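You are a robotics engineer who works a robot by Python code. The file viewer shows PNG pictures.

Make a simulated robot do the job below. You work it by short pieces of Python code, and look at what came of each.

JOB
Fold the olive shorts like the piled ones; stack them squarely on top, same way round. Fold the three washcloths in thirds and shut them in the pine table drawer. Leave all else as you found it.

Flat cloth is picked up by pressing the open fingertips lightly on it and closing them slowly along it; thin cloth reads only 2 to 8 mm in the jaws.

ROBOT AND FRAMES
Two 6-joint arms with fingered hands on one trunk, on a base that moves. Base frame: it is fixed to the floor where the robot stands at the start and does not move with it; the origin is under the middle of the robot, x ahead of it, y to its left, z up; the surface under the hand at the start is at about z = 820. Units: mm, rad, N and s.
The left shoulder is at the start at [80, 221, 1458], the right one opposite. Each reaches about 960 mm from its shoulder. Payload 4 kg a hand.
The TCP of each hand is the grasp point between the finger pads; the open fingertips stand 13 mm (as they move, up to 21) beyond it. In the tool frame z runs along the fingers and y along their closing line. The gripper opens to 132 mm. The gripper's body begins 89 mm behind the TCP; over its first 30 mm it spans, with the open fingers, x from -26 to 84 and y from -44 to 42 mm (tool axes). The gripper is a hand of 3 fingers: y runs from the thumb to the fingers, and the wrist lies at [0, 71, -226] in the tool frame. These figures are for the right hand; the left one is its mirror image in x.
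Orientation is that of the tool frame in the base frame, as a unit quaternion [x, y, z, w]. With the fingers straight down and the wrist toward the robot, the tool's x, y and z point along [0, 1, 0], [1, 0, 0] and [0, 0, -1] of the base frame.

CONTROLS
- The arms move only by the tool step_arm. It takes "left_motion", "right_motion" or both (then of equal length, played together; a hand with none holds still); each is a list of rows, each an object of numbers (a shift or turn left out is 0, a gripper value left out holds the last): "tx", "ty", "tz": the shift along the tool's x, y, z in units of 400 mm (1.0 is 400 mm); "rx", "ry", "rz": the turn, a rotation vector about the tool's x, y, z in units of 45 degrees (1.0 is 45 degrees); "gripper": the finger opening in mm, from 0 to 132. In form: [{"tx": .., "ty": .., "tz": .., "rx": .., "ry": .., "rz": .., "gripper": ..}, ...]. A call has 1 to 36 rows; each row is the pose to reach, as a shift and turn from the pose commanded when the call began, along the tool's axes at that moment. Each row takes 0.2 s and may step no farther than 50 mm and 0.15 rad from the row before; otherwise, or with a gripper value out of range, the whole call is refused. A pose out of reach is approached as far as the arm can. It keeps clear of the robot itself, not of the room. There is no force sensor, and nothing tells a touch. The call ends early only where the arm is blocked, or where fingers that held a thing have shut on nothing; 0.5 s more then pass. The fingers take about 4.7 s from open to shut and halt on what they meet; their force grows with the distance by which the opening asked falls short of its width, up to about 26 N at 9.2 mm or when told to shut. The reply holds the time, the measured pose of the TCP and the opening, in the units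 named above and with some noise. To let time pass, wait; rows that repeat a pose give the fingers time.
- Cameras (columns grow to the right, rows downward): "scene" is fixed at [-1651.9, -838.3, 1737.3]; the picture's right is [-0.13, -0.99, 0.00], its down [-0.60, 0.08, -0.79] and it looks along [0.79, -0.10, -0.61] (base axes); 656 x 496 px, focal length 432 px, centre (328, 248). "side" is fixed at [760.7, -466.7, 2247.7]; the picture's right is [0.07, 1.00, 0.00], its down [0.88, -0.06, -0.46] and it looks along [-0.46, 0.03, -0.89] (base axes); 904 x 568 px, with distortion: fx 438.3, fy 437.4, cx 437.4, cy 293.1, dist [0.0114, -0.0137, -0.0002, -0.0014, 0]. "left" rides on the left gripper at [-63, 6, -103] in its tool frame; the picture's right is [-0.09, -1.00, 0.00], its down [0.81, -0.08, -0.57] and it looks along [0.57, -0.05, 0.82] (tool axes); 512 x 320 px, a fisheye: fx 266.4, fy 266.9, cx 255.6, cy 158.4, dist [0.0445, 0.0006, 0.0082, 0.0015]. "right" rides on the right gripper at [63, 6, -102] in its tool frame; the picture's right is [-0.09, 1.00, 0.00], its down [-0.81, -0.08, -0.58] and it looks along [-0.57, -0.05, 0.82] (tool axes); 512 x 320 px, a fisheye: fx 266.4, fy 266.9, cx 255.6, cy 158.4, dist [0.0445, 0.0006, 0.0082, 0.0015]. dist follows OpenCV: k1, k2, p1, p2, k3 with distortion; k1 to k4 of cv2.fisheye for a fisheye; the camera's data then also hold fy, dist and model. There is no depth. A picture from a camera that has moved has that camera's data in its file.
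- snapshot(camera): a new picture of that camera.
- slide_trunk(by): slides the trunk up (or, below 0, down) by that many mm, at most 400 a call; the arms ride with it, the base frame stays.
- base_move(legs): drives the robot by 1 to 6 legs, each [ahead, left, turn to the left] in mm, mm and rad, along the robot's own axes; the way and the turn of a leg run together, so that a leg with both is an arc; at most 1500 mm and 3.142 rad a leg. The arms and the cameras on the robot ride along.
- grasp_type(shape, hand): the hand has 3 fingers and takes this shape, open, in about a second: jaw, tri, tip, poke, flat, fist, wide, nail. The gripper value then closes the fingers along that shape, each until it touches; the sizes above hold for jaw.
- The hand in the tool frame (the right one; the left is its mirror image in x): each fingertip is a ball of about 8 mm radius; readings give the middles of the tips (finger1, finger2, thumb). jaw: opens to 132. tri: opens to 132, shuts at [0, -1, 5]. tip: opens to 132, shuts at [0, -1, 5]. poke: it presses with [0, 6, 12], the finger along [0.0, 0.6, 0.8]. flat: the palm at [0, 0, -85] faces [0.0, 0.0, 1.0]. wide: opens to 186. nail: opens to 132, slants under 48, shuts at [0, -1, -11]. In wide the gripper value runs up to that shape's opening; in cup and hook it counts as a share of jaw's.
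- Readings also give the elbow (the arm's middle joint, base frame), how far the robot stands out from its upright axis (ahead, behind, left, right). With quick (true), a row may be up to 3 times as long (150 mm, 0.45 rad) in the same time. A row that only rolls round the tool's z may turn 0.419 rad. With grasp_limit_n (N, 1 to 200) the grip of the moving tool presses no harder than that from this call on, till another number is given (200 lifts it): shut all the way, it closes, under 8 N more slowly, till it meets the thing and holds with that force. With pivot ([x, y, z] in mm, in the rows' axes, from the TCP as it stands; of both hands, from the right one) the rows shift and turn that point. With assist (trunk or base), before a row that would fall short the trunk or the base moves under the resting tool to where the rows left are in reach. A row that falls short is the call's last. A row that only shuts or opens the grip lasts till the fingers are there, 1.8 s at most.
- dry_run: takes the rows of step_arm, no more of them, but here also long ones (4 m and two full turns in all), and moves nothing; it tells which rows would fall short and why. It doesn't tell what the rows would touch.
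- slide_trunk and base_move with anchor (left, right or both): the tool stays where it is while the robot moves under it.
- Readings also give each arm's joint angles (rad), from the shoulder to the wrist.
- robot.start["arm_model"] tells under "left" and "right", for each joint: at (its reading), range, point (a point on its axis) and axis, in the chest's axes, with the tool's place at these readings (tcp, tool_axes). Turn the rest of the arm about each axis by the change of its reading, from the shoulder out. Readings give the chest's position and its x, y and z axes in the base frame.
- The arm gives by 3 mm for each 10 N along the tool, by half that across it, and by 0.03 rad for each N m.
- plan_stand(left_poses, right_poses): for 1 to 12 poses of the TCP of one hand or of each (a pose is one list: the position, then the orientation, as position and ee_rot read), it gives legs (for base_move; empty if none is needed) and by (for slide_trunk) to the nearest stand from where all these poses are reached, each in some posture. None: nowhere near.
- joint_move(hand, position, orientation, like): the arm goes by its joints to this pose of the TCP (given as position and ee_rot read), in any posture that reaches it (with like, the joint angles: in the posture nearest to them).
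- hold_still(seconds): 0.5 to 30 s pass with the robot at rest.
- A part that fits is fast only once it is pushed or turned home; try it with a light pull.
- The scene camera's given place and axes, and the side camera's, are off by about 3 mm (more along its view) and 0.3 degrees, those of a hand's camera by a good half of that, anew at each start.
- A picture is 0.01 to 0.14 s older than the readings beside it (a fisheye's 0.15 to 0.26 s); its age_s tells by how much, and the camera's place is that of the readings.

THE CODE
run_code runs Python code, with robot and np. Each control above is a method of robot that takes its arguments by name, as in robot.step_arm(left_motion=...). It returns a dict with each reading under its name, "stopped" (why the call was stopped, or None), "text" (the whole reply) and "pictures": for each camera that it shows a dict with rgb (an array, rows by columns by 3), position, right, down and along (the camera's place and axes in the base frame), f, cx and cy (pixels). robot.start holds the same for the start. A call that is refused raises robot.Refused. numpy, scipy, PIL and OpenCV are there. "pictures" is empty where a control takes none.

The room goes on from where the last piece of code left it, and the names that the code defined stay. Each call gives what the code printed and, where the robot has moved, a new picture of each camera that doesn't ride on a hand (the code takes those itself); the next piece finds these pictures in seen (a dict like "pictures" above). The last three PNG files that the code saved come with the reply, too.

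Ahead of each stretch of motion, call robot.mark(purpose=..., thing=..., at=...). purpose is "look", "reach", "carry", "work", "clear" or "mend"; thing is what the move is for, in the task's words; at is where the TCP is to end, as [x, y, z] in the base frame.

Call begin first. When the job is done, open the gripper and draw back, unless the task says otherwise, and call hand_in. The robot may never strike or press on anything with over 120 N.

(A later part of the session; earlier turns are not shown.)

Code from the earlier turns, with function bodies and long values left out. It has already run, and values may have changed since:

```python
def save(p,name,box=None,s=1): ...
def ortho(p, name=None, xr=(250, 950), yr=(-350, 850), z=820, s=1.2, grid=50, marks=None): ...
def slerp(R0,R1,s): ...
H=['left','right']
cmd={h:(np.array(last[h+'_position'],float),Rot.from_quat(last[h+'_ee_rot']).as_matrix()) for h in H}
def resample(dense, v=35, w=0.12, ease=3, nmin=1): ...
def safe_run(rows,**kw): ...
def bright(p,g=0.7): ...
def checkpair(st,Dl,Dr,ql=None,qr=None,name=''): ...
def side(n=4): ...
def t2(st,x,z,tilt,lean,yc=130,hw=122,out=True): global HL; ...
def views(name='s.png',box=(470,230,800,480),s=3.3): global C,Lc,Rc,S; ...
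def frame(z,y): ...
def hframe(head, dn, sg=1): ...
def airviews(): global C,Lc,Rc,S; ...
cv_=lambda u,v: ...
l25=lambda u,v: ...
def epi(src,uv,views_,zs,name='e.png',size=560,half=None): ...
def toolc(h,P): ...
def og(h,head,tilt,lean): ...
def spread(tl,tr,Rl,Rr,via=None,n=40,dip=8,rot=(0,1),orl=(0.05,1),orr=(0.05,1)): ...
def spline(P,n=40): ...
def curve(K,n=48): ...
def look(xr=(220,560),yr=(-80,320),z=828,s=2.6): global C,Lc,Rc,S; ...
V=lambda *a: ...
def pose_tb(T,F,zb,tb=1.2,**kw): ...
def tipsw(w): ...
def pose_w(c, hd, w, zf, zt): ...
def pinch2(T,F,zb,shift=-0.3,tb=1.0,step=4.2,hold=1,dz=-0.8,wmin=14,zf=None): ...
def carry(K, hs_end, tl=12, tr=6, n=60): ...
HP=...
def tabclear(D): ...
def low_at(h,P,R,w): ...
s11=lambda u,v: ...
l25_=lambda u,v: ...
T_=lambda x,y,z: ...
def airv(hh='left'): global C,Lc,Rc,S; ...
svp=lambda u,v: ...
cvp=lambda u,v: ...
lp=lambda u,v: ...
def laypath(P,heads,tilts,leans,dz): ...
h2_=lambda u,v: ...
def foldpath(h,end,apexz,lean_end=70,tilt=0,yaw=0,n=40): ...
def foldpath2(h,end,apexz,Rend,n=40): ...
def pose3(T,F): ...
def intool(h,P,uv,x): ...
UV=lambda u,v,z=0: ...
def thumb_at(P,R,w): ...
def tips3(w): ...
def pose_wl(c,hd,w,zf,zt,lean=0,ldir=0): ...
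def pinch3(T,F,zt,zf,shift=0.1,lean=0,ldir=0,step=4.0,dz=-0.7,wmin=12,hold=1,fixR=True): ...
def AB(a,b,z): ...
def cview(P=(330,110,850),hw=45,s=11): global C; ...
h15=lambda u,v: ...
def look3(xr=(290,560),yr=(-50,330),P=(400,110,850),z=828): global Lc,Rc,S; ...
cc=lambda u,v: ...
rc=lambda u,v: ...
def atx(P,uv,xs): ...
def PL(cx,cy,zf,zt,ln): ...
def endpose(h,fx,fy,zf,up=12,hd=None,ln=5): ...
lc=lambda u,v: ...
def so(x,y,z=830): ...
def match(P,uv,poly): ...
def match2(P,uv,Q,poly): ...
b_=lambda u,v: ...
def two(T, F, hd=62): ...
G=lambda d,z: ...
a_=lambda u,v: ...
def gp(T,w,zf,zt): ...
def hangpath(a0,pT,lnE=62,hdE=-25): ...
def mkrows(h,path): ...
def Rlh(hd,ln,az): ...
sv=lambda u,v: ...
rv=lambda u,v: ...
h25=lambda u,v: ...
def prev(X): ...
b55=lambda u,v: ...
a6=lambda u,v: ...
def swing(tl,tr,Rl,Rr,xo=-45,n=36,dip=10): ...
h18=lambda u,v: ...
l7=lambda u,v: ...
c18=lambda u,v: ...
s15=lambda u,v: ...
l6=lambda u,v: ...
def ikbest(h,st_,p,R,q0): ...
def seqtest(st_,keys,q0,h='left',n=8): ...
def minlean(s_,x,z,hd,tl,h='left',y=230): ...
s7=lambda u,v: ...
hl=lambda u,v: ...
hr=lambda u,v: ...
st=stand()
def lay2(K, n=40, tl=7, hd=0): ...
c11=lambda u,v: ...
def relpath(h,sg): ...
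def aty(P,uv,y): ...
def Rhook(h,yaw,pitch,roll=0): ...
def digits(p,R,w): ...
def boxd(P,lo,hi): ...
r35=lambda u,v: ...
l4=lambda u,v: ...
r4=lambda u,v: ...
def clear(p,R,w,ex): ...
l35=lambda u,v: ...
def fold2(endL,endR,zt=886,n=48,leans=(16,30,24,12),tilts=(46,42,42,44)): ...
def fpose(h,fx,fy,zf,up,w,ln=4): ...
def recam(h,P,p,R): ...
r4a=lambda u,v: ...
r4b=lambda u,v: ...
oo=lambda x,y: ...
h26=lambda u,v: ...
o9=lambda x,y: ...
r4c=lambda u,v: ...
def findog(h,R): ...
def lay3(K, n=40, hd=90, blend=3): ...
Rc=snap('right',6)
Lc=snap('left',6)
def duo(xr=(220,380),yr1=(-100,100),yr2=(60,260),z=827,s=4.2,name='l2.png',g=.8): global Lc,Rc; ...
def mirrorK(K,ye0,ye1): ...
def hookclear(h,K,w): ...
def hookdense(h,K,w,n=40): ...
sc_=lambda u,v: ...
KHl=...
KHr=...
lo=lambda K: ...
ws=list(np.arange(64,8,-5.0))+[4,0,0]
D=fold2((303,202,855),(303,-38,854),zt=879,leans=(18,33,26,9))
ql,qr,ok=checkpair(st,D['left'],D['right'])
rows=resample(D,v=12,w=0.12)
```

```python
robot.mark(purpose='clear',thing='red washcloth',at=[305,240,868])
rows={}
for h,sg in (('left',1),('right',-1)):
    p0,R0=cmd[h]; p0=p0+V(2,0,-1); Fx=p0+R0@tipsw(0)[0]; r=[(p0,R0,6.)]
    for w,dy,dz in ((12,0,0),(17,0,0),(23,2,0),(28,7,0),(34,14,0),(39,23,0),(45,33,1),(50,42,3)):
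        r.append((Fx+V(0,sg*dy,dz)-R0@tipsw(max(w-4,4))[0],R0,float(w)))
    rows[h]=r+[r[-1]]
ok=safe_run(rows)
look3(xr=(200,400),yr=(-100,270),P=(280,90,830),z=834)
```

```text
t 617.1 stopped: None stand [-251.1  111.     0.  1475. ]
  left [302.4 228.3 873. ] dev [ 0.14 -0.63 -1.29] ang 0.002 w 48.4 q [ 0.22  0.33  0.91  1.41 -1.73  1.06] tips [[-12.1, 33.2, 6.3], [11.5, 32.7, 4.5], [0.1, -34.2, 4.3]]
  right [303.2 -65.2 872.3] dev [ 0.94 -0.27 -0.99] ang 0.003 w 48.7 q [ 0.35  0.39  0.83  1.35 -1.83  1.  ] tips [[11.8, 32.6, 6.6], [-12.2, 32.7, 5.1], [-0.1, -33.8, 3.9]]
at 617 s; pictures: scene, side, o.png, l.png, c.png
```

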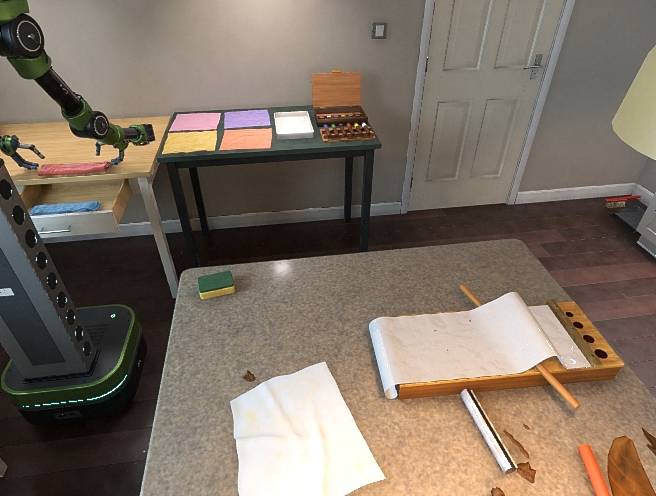

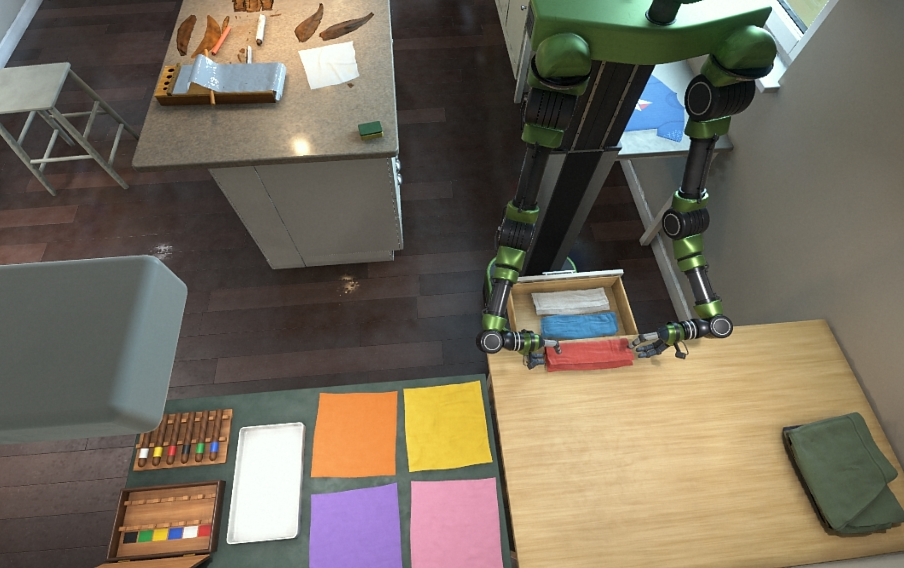

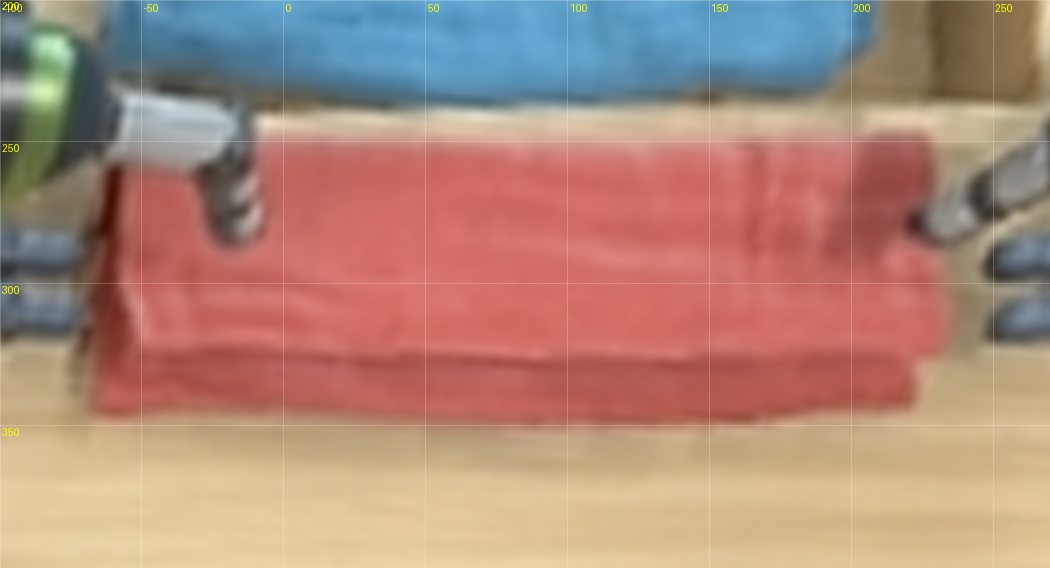

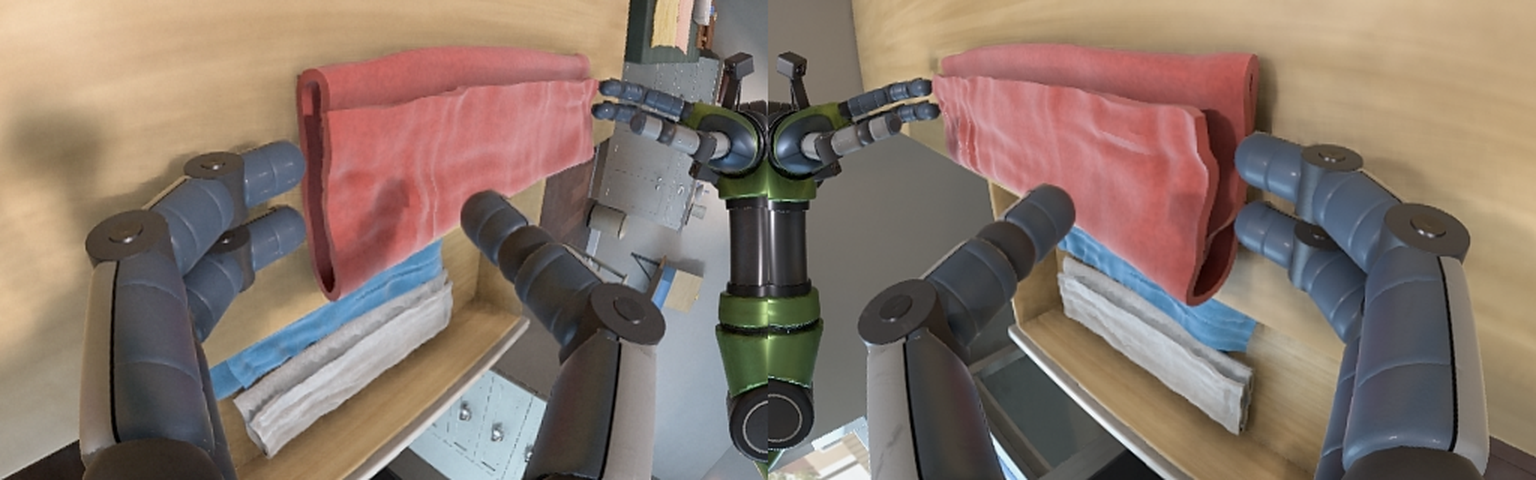

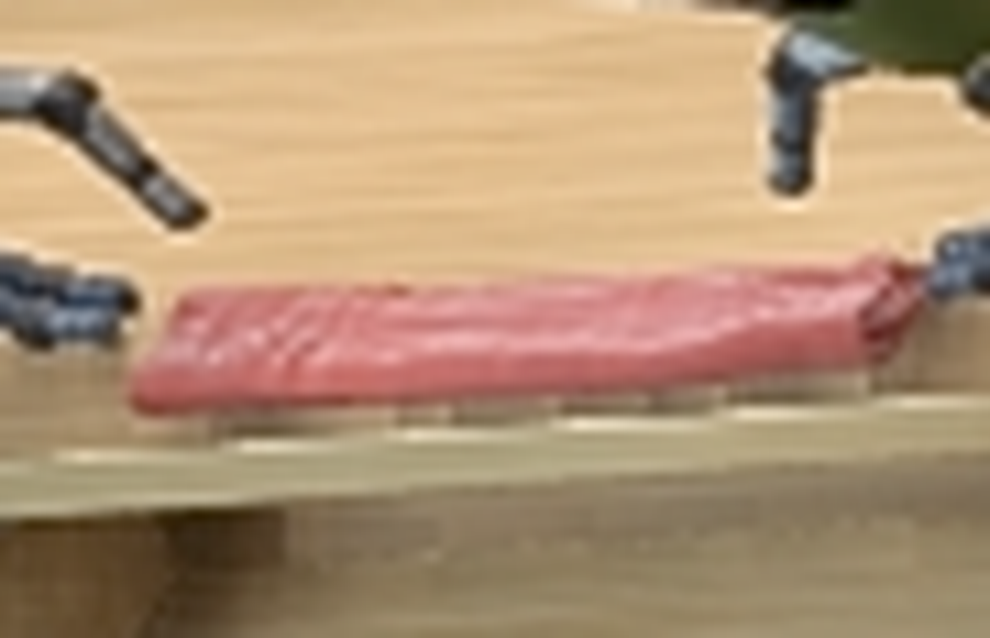

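```python
robot.mark(purpose='reach',thing='red washcloth',at=[296,176,841])
PR={'left':pinch2((296,138),(296,214),828.6,shift=-0.36,tb=0,zf=827.6,dz=-0.5),'right':pinch2((296,26),(296,-50),828.6,shift=-0.36,tb=0,zf=827.6,dz=-0.5)}
D={}
for h,sg in (('left',1),('right',-1)):
    p0,R0=cmd[h]; pe,Re,w0=PR[h][0]
    Kp=[p0,p0+V(-1,-sg*3,11),V(299,(p0[1]+pe[1])/2,886),V(pe[0],pe[1]+sg*5,876),pe+V(0,0,18),pe+V(0,0,4)]
    Pp=curve(Kp,40); D[h]=[(Pp[i],slerp(R0,Re,np.clip((i/40-0.08)/0.6,0,1)),w0) for i in range(41)]
    print(h,np.round(pe,1),findog(h,Re),[int(min((p+R@t)[2] for t in tips3(55))-8) for p,R,_ in D[h][::4]],[int(sg*(p+R@tips3(55)[0])[1]) for p,R,_ in D[h][::4]])
ql,qr,ok=checkpair(st,D['left'],D['right'])
A=resample(D,v=14,w=0.12)
if ok: safe_run({h:A[h]+[PR[h][0]]*2 for h in H})
look3(xr=(200,400),yr=(-100,270),P=(280,90,830),z=834)
```

```text
left [296.  176.2 840.8] [90.  -0.2  0. ] [836, 843, 851, 856, 859, 860, 859, 854, 845, 838, 831] [250, 252, 252, 245, 234, 223, 216, 212, 211, 211, 211]
right [296.  -12.2 840.8] [90.  -0.2  0. ] [835, 842, 850, 856, 859, 860, 859, 854, 845, 838, 831] [86, 88, 87, 80, 69, 59, 51, 48, 47, 47, 47]
 errL 0.001 errR 0.001 marL [1.64 1.36 0.91 1.45 0.26 1.27] marR [1.52 1.36 0.82 1.5  0.16 1.36] dist 187
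t 620.3 stopped: None stand [-251.2  111.     0.  1475.1]
  left [296.6 175.1 842.8] dev [ 0.6  -1.13  2.05] ang 0.004 w 58.8 q [-0.19  0.28  1.25  0.69 -1.41  1.68] tips [[-12.0, 37.4, 4.9], [11.9, 38.8, 5.1], [-0.3, -39.5, 3.4]]
  right [297.2 -12.6 842.9] dev [ 1.2  -0.37  2.15] ang 0.007 w 59.1 q [-0.05  0.24  1.29  0.69 -1.5   1.59] tips [[12.0, 37.9, 5.1], [-11.2, 37.5, 5.4], [0.0, -39.4, 4.1]]
at 620 s; pictures: scene, side, o.png, l.png, c.png
```

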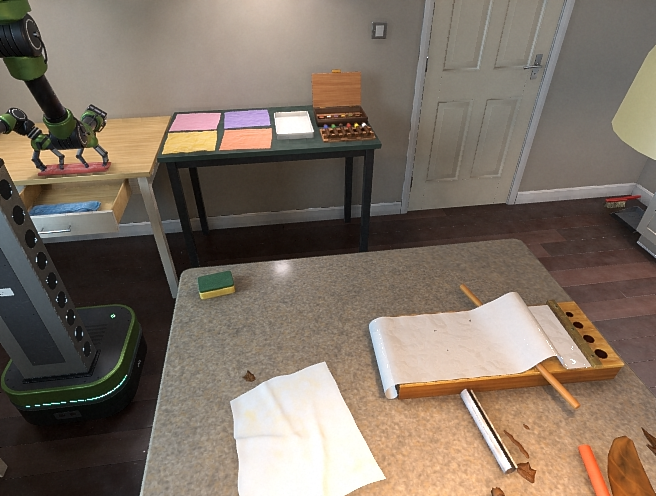

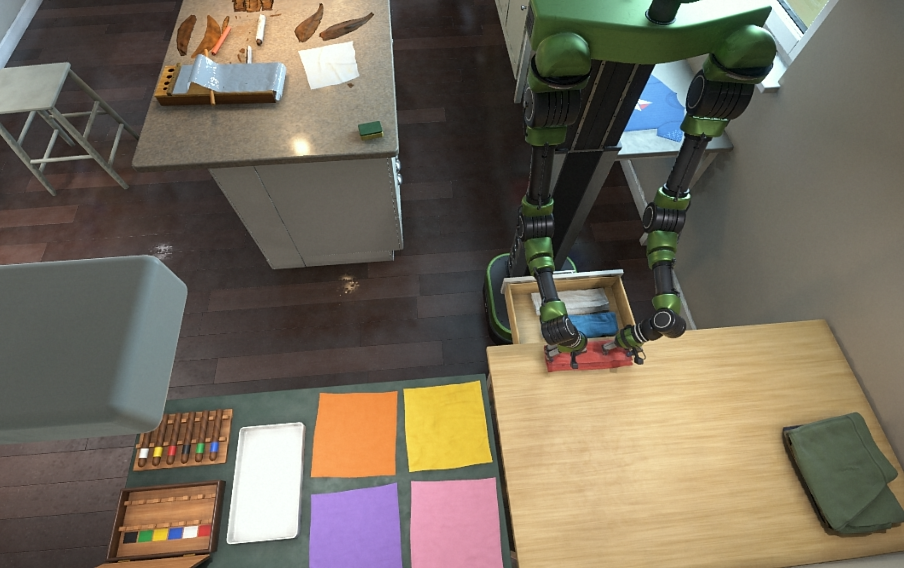

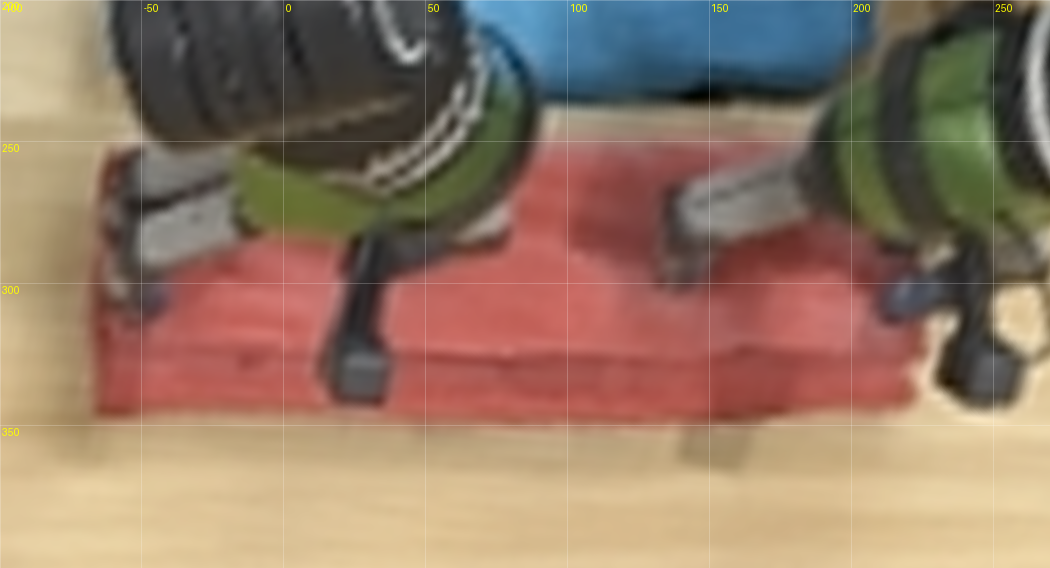

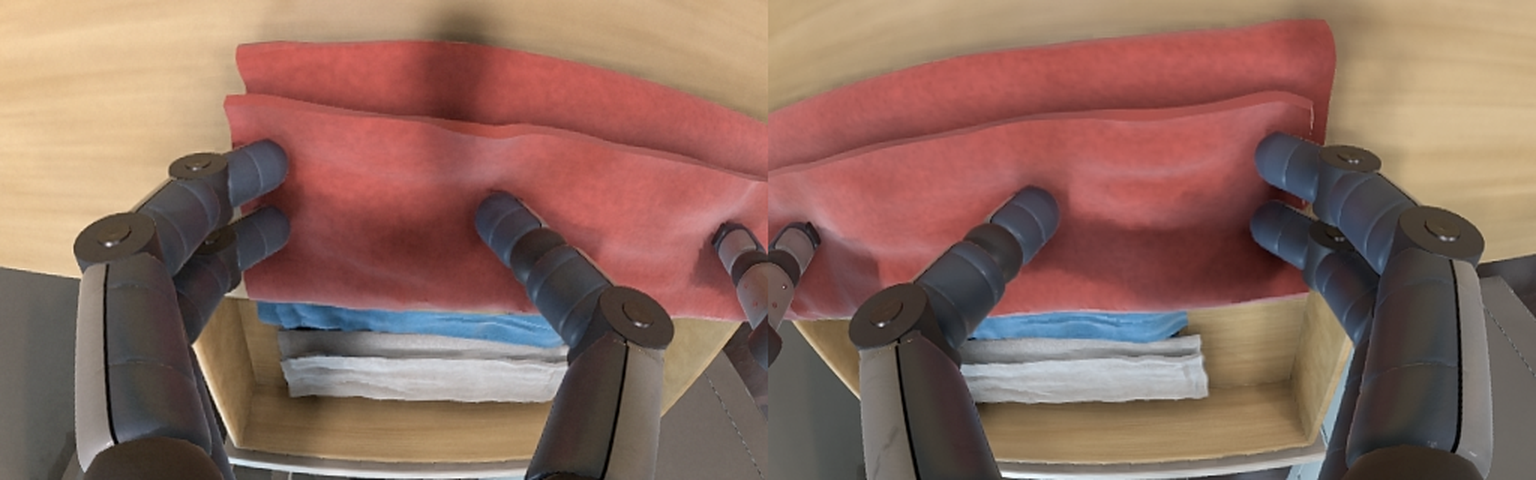

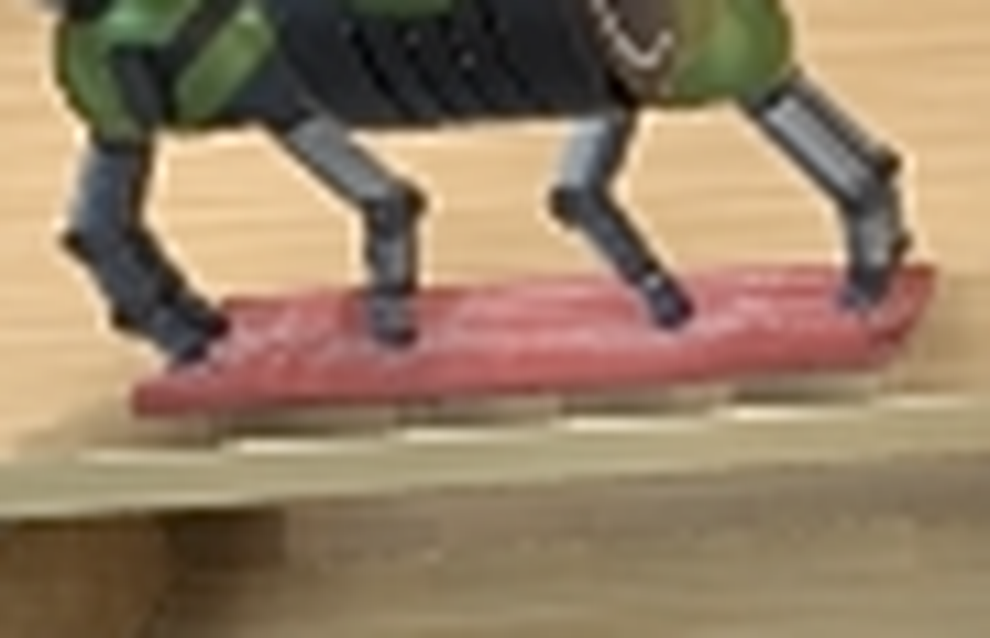

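```python
ok=safe_run({h:[(p+V(0,0,0.7),R,g) for p,R,g in PR[h][1]] for h in H})
look3(xr=(200,400),yr=(-100,270),P=(280,90,830),z=834)
```

```text
t 623.9 stopped: None stand [-251.1  111.     0.  1475. ]
  left [296.4 159.7 840.2] dev [ 0.4  -0.08  1.7 ] ang 0.006 w 15.4 q [-0.24  0.29  1.23  0.65 -1.38  1.72] tips [[-12.2, 11.9, 4.0], [12.0, 12.4, 3.3], [0.0, -9.1, 0.5]]
  right [297.5   3.6 840.9] dev [ 1.5  -0.62  2.4 ] ang 0.006 w 16.8 q [-0.1   0.25  1.28  0.66 -1.47  1.63] tips [[11.5, 12.3, 2.2], [-12.0, 13.9, 4.5], [-0.5, -9.7, 0.6]]
at 624 s; pictures: scene, side, o.png, l.png, c.png
```

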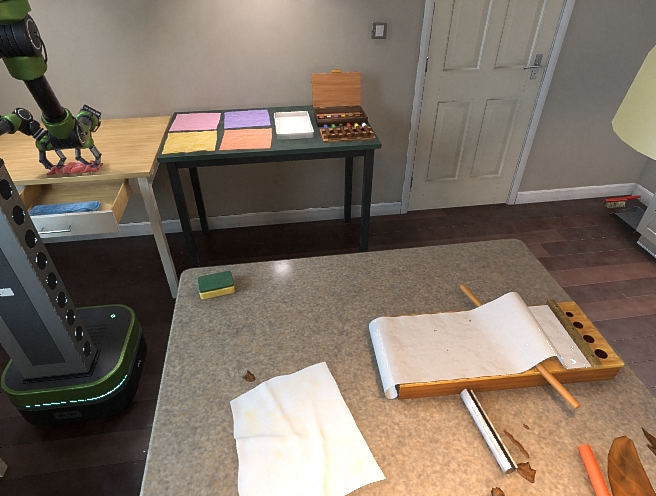

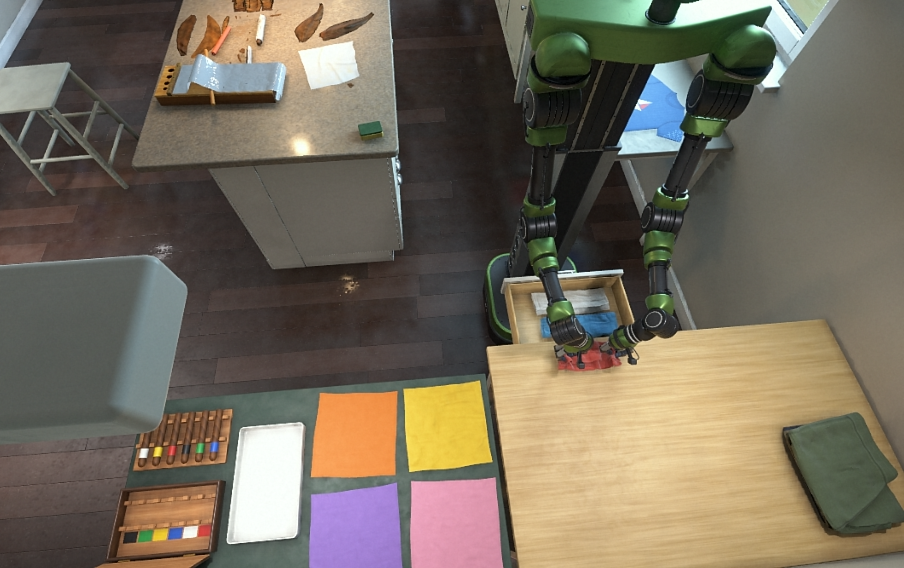

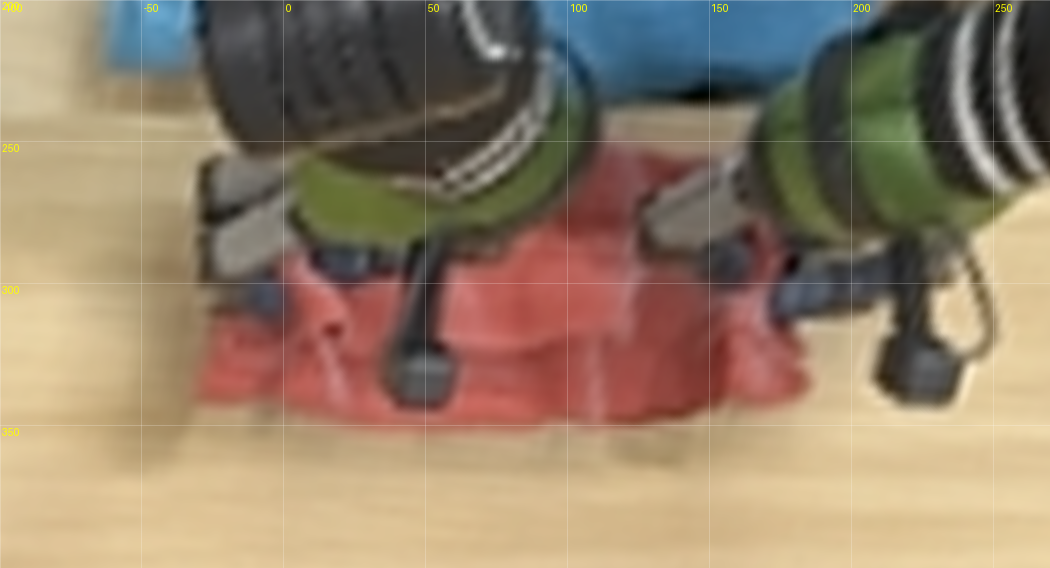

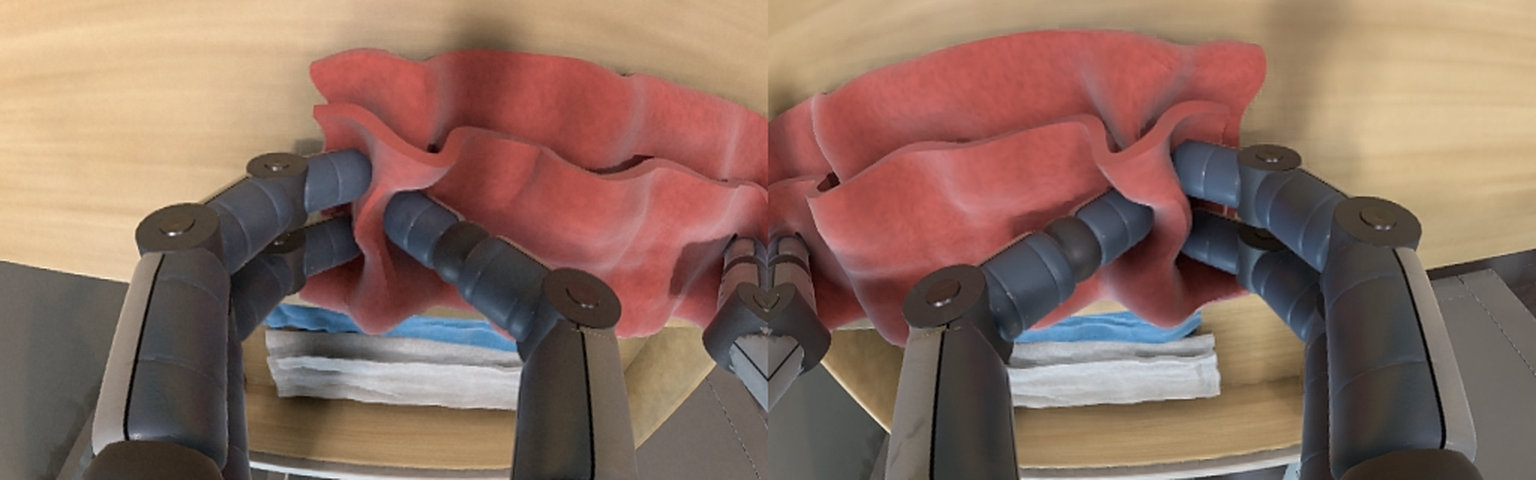

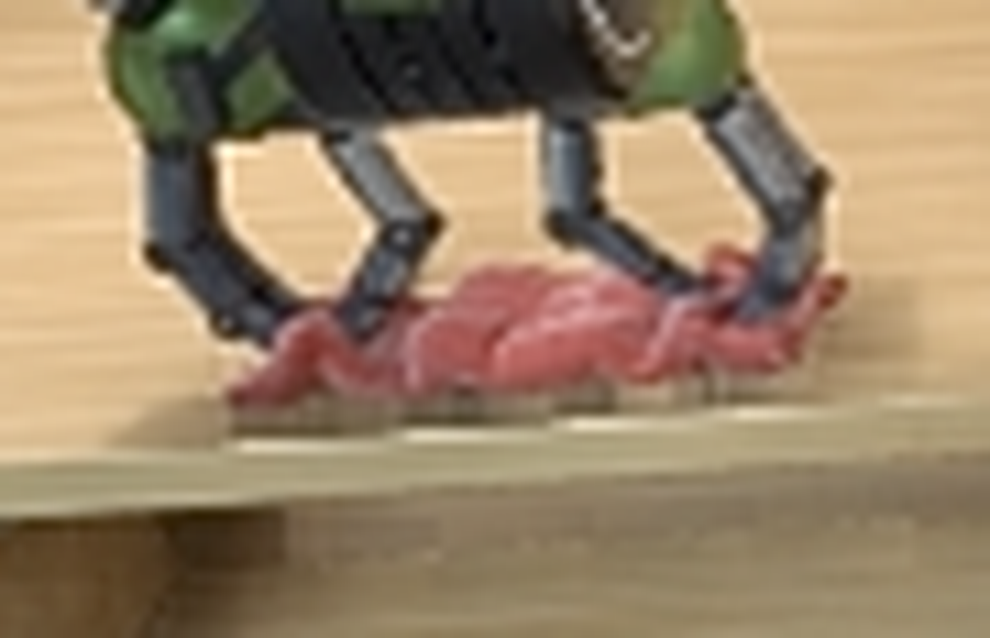

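```python
robot.mark(purpose='carry',thing='red washcloth',at=[139,200,740])
D=carry([(296,82,855,0,0.2),(288,88,880,2,0.6),(262,98,897,4,1)],87,tl=5,tr=2,n=30)
ql,qr,ok=checkpair(st,D['left'],D['right']); print(tabclear(D))
if ok: safe_run(resample(D,v=14,w=0.08))
look3(xr=(170,370),yr=(-100,270),P=(260,90,860),z=880)
```

```text
errL 0.000 errR 0.000 marL [1.63 1.25 0.95 2.09 0.48 1.26] marR [1.76 1.24 0.93 2.14 0.44 1.3 ] dist 146
(np.float64(62.6), np.float64(310.7))
t 626.2 stopped: None stand [-251.1  111.     0.  1475. ]
  left [261.3 184.4 896.3] dev [ 0.51 -0.59 -0.7 ] ang 0.003 w 13.2 q [-0.14  0.11  1.6   0.77 -1.52  1.71] tips [[-11.8, 10.7, 4.1], [12.5, 10.8, 3.6], [-0.2, -9.3, 0.9]]
  right [264.4  10.9 896.6] dev [ 1.19 -0.11 -0.4 ] ang 0.007 w 14.8 q [-0.09  0.11  1.62  0.72 -1.57  1.71] tips [[11.4, 10.4, 3.1], [-11.9, 9.8, 3.2], [-0.2, -9.9, 0.9]]
at 626 s; pictures: scene, side, o.png, l.png, c.png
```

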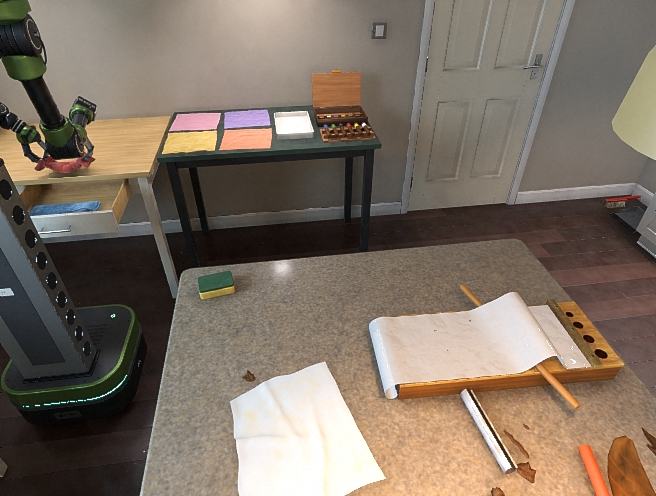

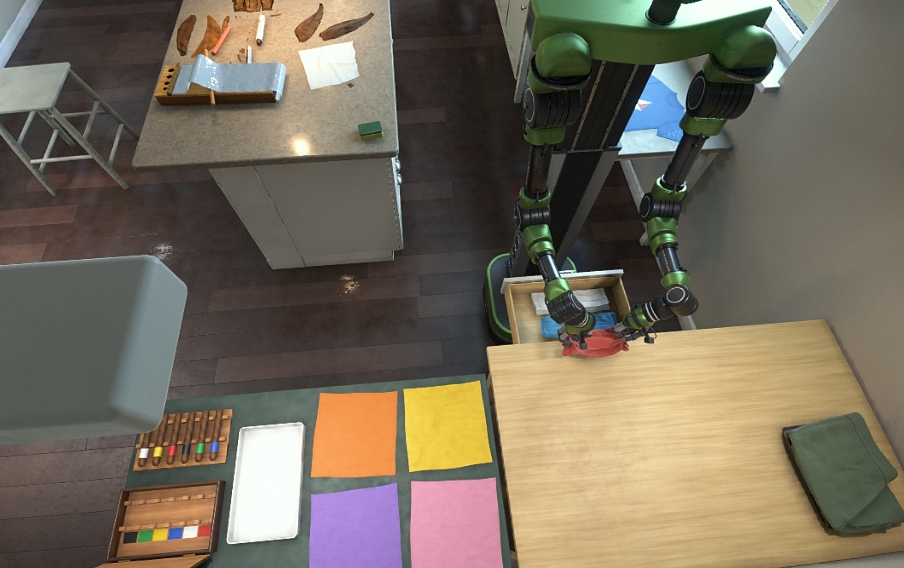

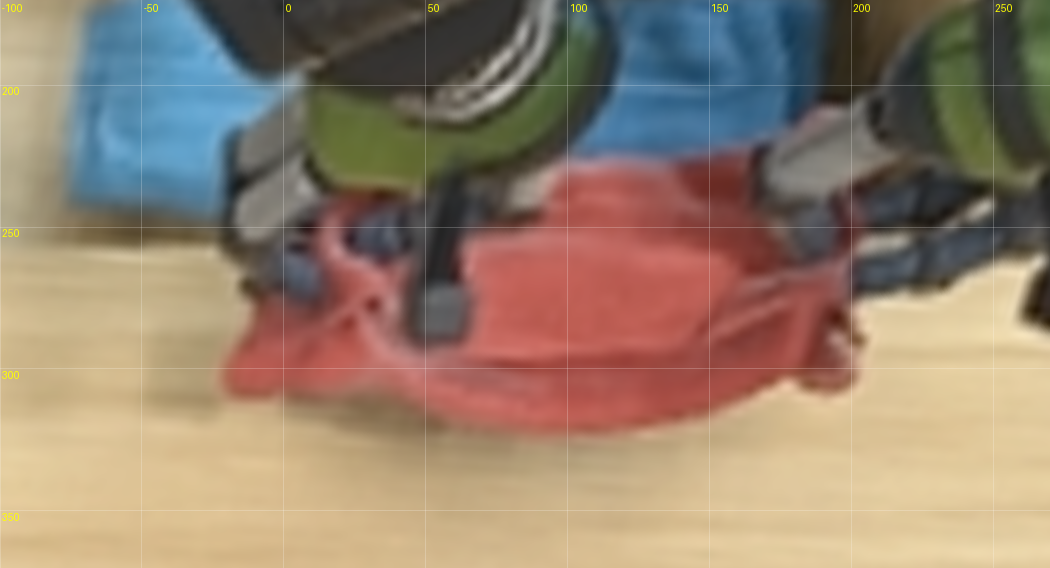

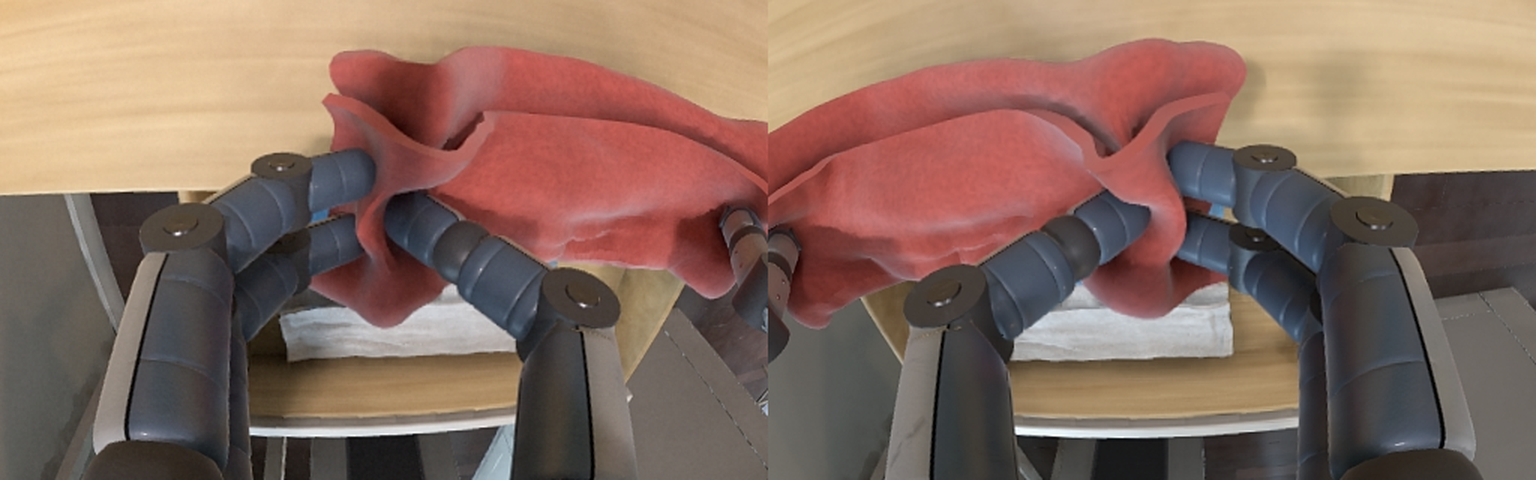

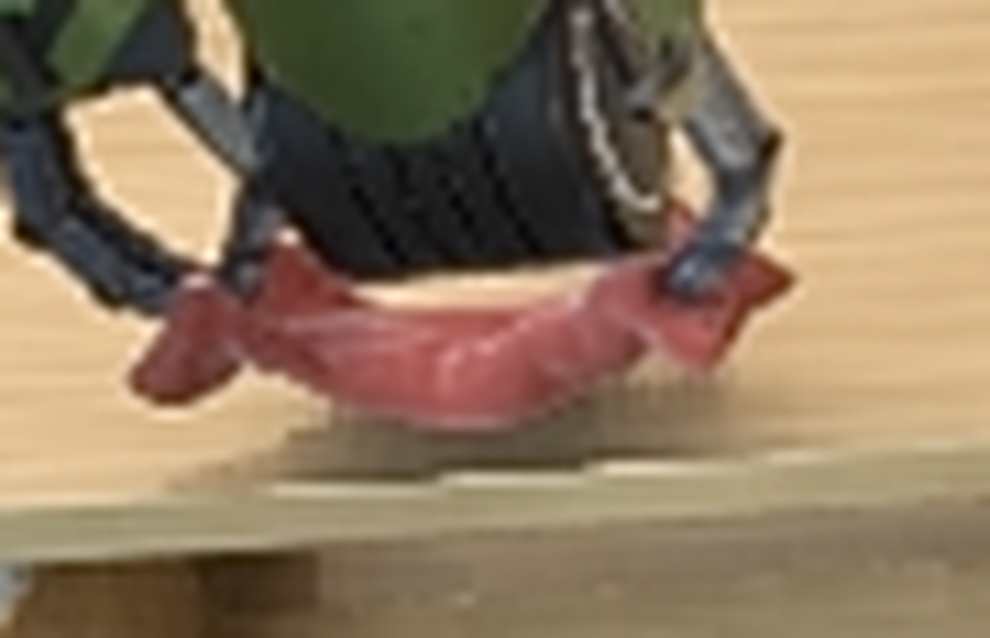

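```python
print(findog('left',cmd['left'][1]),findog('right',cmd['right'][1]))
def carry2(K,hs_end,tl,tr,n=60):
    # K: x,y,z,lean ; first key is the present state
    a,b=cmd['left'][0],cmd['right'][0]; v0=(a-b)/2; r0=np.hypot(*v0[:2]); D={h:[] for h in H}
    for i,(x,y,z,ln) in enumerate(curve([tuple((a+b)/2)+(4,)]+K,n)):
        f=min(1,i/(n*.55)); r=r0+(hs_end-r0)*f; v=v0/r0*r
        for h,sg,t0_,t in (('left',1,5,tl),('right',-1,2,tr)):
            D[h].append((V(x,y,z)+sg*v,og(h,90,t0_+(t-t0_)*f,ln),None))
    return D
D=carry2([(205,104,890,6),(153,108,850,8),(138,109,790,7),(136,109,737,5)],95,2,2)
ql,qr,ok=checkpair(st,D['left'],D['right']); print(tabclear(D),np.min([clear(p,R,14,232)['sideL'] for p,R,_ in D['left']],0))
if ok: safe_run(resample(D,v=18,w=0.08,ease=4))
duo(xr=(60,220),yr1=(-70,130),yr2=(90,290),z=722); S=side(6); ortho(bright(S,.85),'o.png',(-40,230),(-130,310),z=718,s=2.3)
save(np.hstack([bright(Lc,.8)['rgb'],bright(Rc,.8)['rgb']]),'l.png',None,1.7)
```

```text
[90.  5.  4.] [90.  2.  4.]
 errL 0.000 errR 0.000 marL [1.69 0.9  0.72 2.08 0.48 1.28] marR [1.71 0.9  0.72 2.08 0.44 1.29] dist 174
(np.float64(21.5), np.float64(122.7)) [29.5 29.8 96.3]
t 630.4 stopped: None stand [-251.1  111.     0.  1475.1]
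  left [135.2 202.6 737.3] dev [ 0.53 -1.39  0.3 ] ang 0.004 w 12.6 q [-0.18 -0.16  1.42  0.79 -1.16  1.42] tips [[-12.1, 10.2, 2.9], [12.5, 10.8, 3.6], [-0.2, -9.3, 0.9]]
  right [138.2  15.4 737.9] dev [0.87 1.39 0.9 ] ang 0.004 w 13.7 q [-0.15 -0.16  1.43  0.78 -1.18  1.41] tips [[12.5, 10.0, 3.6], [-11.9, 9.9, 3.0], [-0.1, -10.9, 0.7]]
at 632 s; pictures: scene, side, l2.png, o.png, l.png
```

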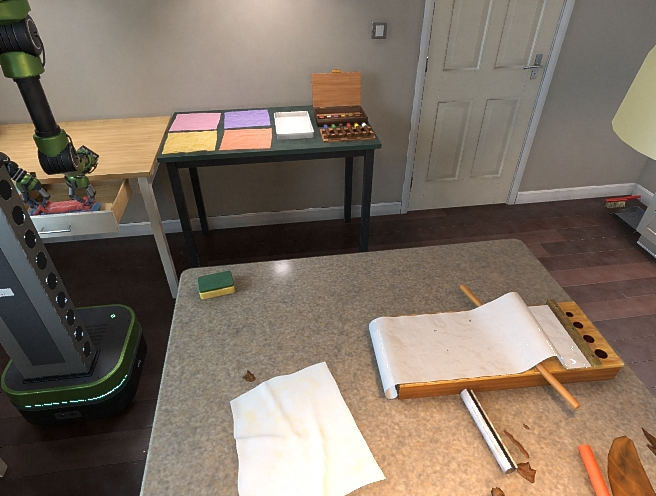

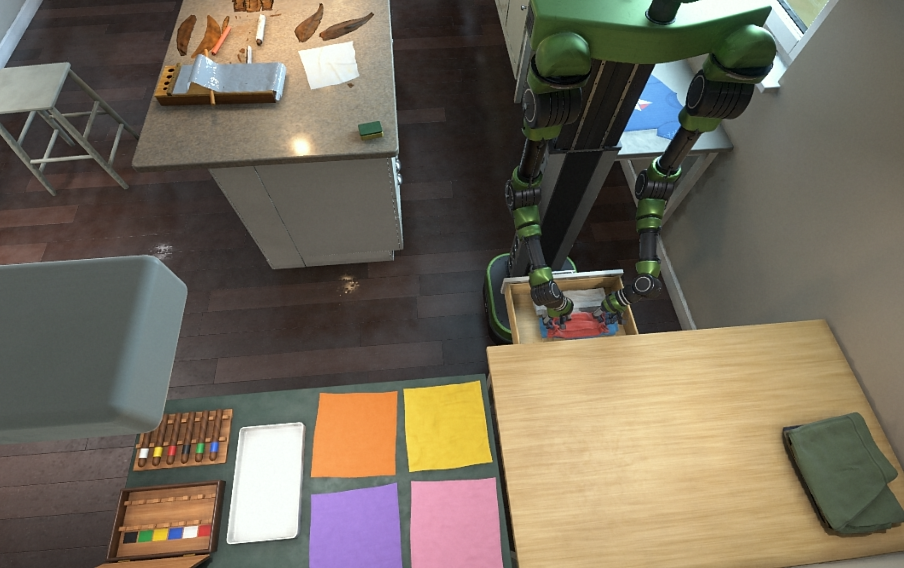

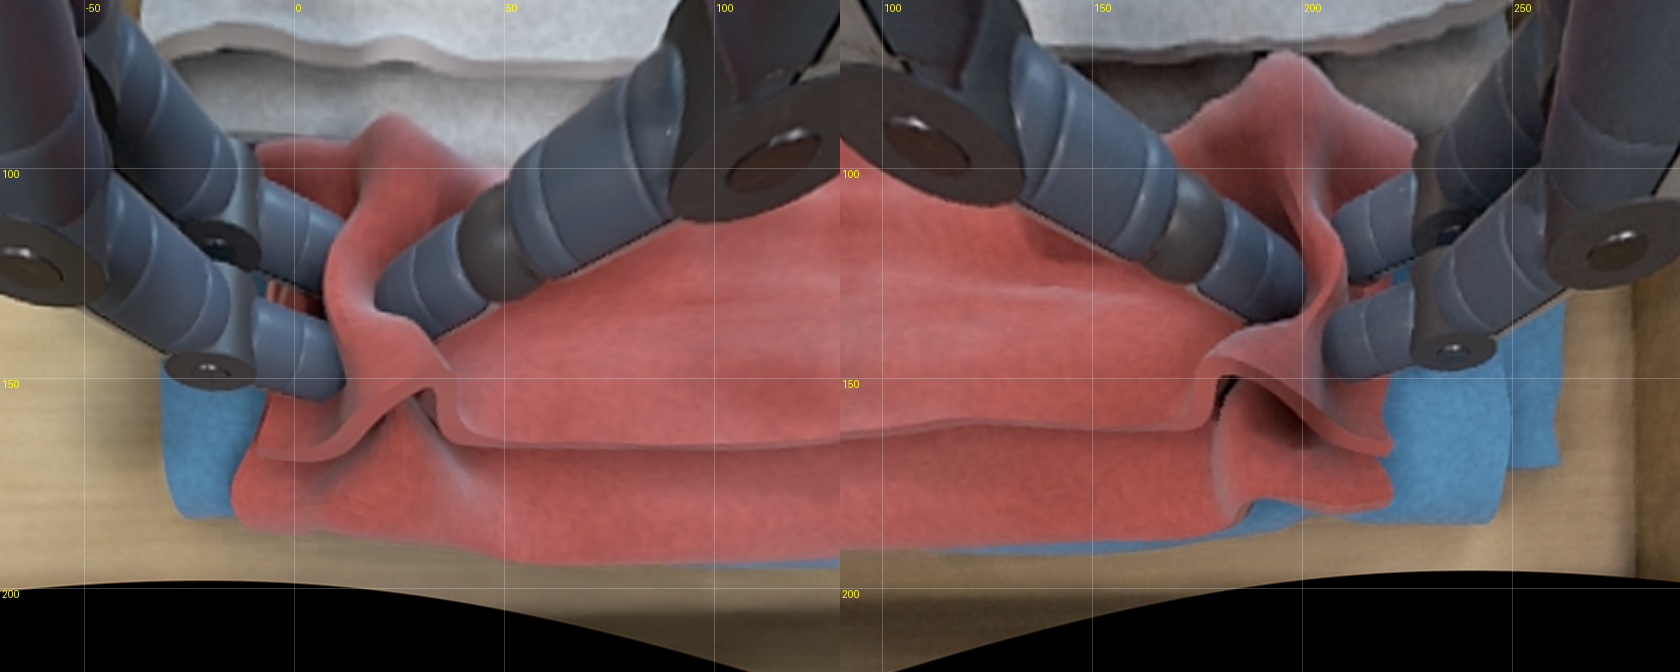

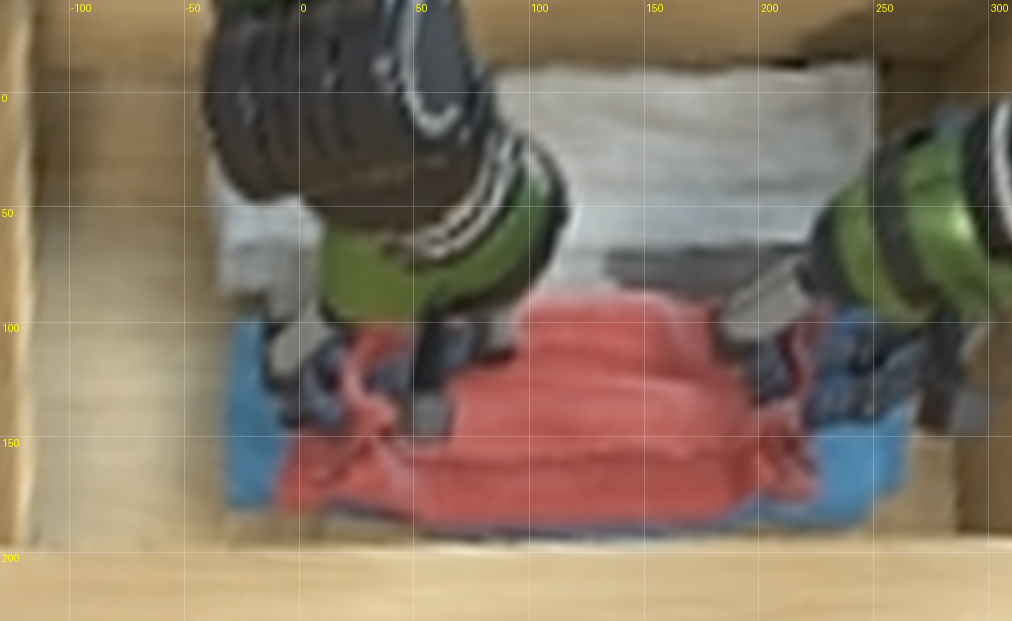

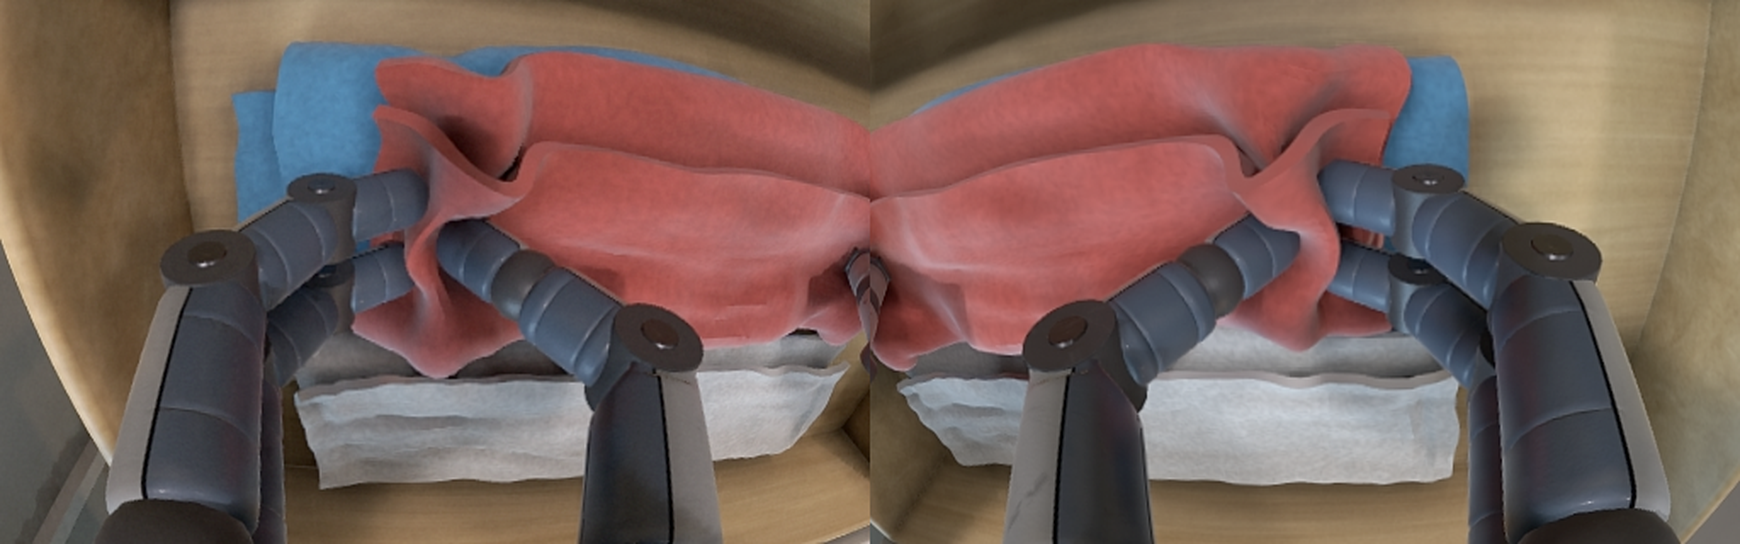

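```python
robot.mark(purpose='work',thing='red washcloth',at=[136,215,740])
KK=[(214,4.5,723.5,3,11,10),(215.5,3,722.5,4,12,16),(218,0.5,721.5,5.5,16,22),(221,-3,721,7,21,27),(224,-7,720.5,8,27,30)]
rows={}
for h,i,x in (('left',0,135),('right',1,137.5)):
    r=[(cmd[h][0]+V(0,0,-1),cmd[h][1],6.)]
    for k in KK:
        p,R=fpose(h,x,k[i],k[2],k[3],k[4],ln=4); r.append((p,R,float(k[5])))
    rows[h]=r
    print(h,[(np.round(p,1).tolist(),findog(h,R).tolist()) for p,R,g in r])
for fy,up,w in ((238,8,32),(240,8,32),(238,6,30),(242,5,30)):
    p,R=fpose('left',135,fy,720,up,w); print(fy,up,w,clear(p,R,w,232)['sideL'],tabclear({'left':[(p,R,0)],'right':[]}))
ok=safe_run(rows)
duo(xr=(60,220),yr1=(-70,130),yr2=(90,290),z=724)
```

```text
left [([134.7, 204.0, 736.0], [90.0, 2.0, 5.0]), ([135.0, 200.6, 735.4], [90.8, -0.4, 4.0]), ([135.0, 201.7, 735.0], [90.9, 1.6, 4.0]), ([135.1, 202.4, 734.9], [91.1, 4.3, 4.1]), ([135.1, 203.1, 735.6], [91.2, 6.3, 4.1]), ([135.1, 203.3, 736.1], [91.3, 7.0, 4.1])]
right [([137.3, 14.0, 736.0], [90.0, 2.0, 5.0]), ([137.2, 17.9, 735.4], [89.2, -0.3, 4.0]), ([137.2, 16.8, 735.0], [89.3, 1.8, 4.0]), ([137.1, 16.1, 734.9], [89.5, 4.4, 4.0]), ([137.1, 14.9, 735.6], [89.6, 6.4, 3.9]), ([137.0, 13.7, 736.1], [89.7, 7.1, 3.9])]
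238 8 32 [6.3, 5.8, 94.7] (np.float64(20.4), np.float64(123.5))
240 8 32 [4.3, 3.8, 92.7] (np.float64(20.4), np.float64(123.5))
238 6 30 [8.3, 7.9, 93.0] (np.float64(20.3), np.float64(123.6))
242 5 30 [5.5, 5.1, 89.1] (np.float64(20.3), np.float64(123.6))
t 634.3 stopped: None stand [-251.1  111.     0.  1474.9]
  left [135.1 203.2 735.5] dev [ 0.04 -0.07 -0.63] ang 0.002 w 30.2 q [-0.11 -0.15  1.38  0.88 -1.2   1.35] tips [[-13.0, 18.7, 4.8], [11.7, 21.1, 3.7], [0.0, -22.6, 2.9]]
  right [137.7  13.  735.7] dev [ 0.72 -0.72 -0.43] ang 0.004 w 30.5 q [-0.08 -0.14  1.38  0.87 -1.24  1.32] tips [[11.8, 19.8, 4.8], [-11.5, 21.0, 4.2], [0.7, -19.0, 2.1]]
at 635 s; pictures: scene, side, r.png, l.png, l2.png
```

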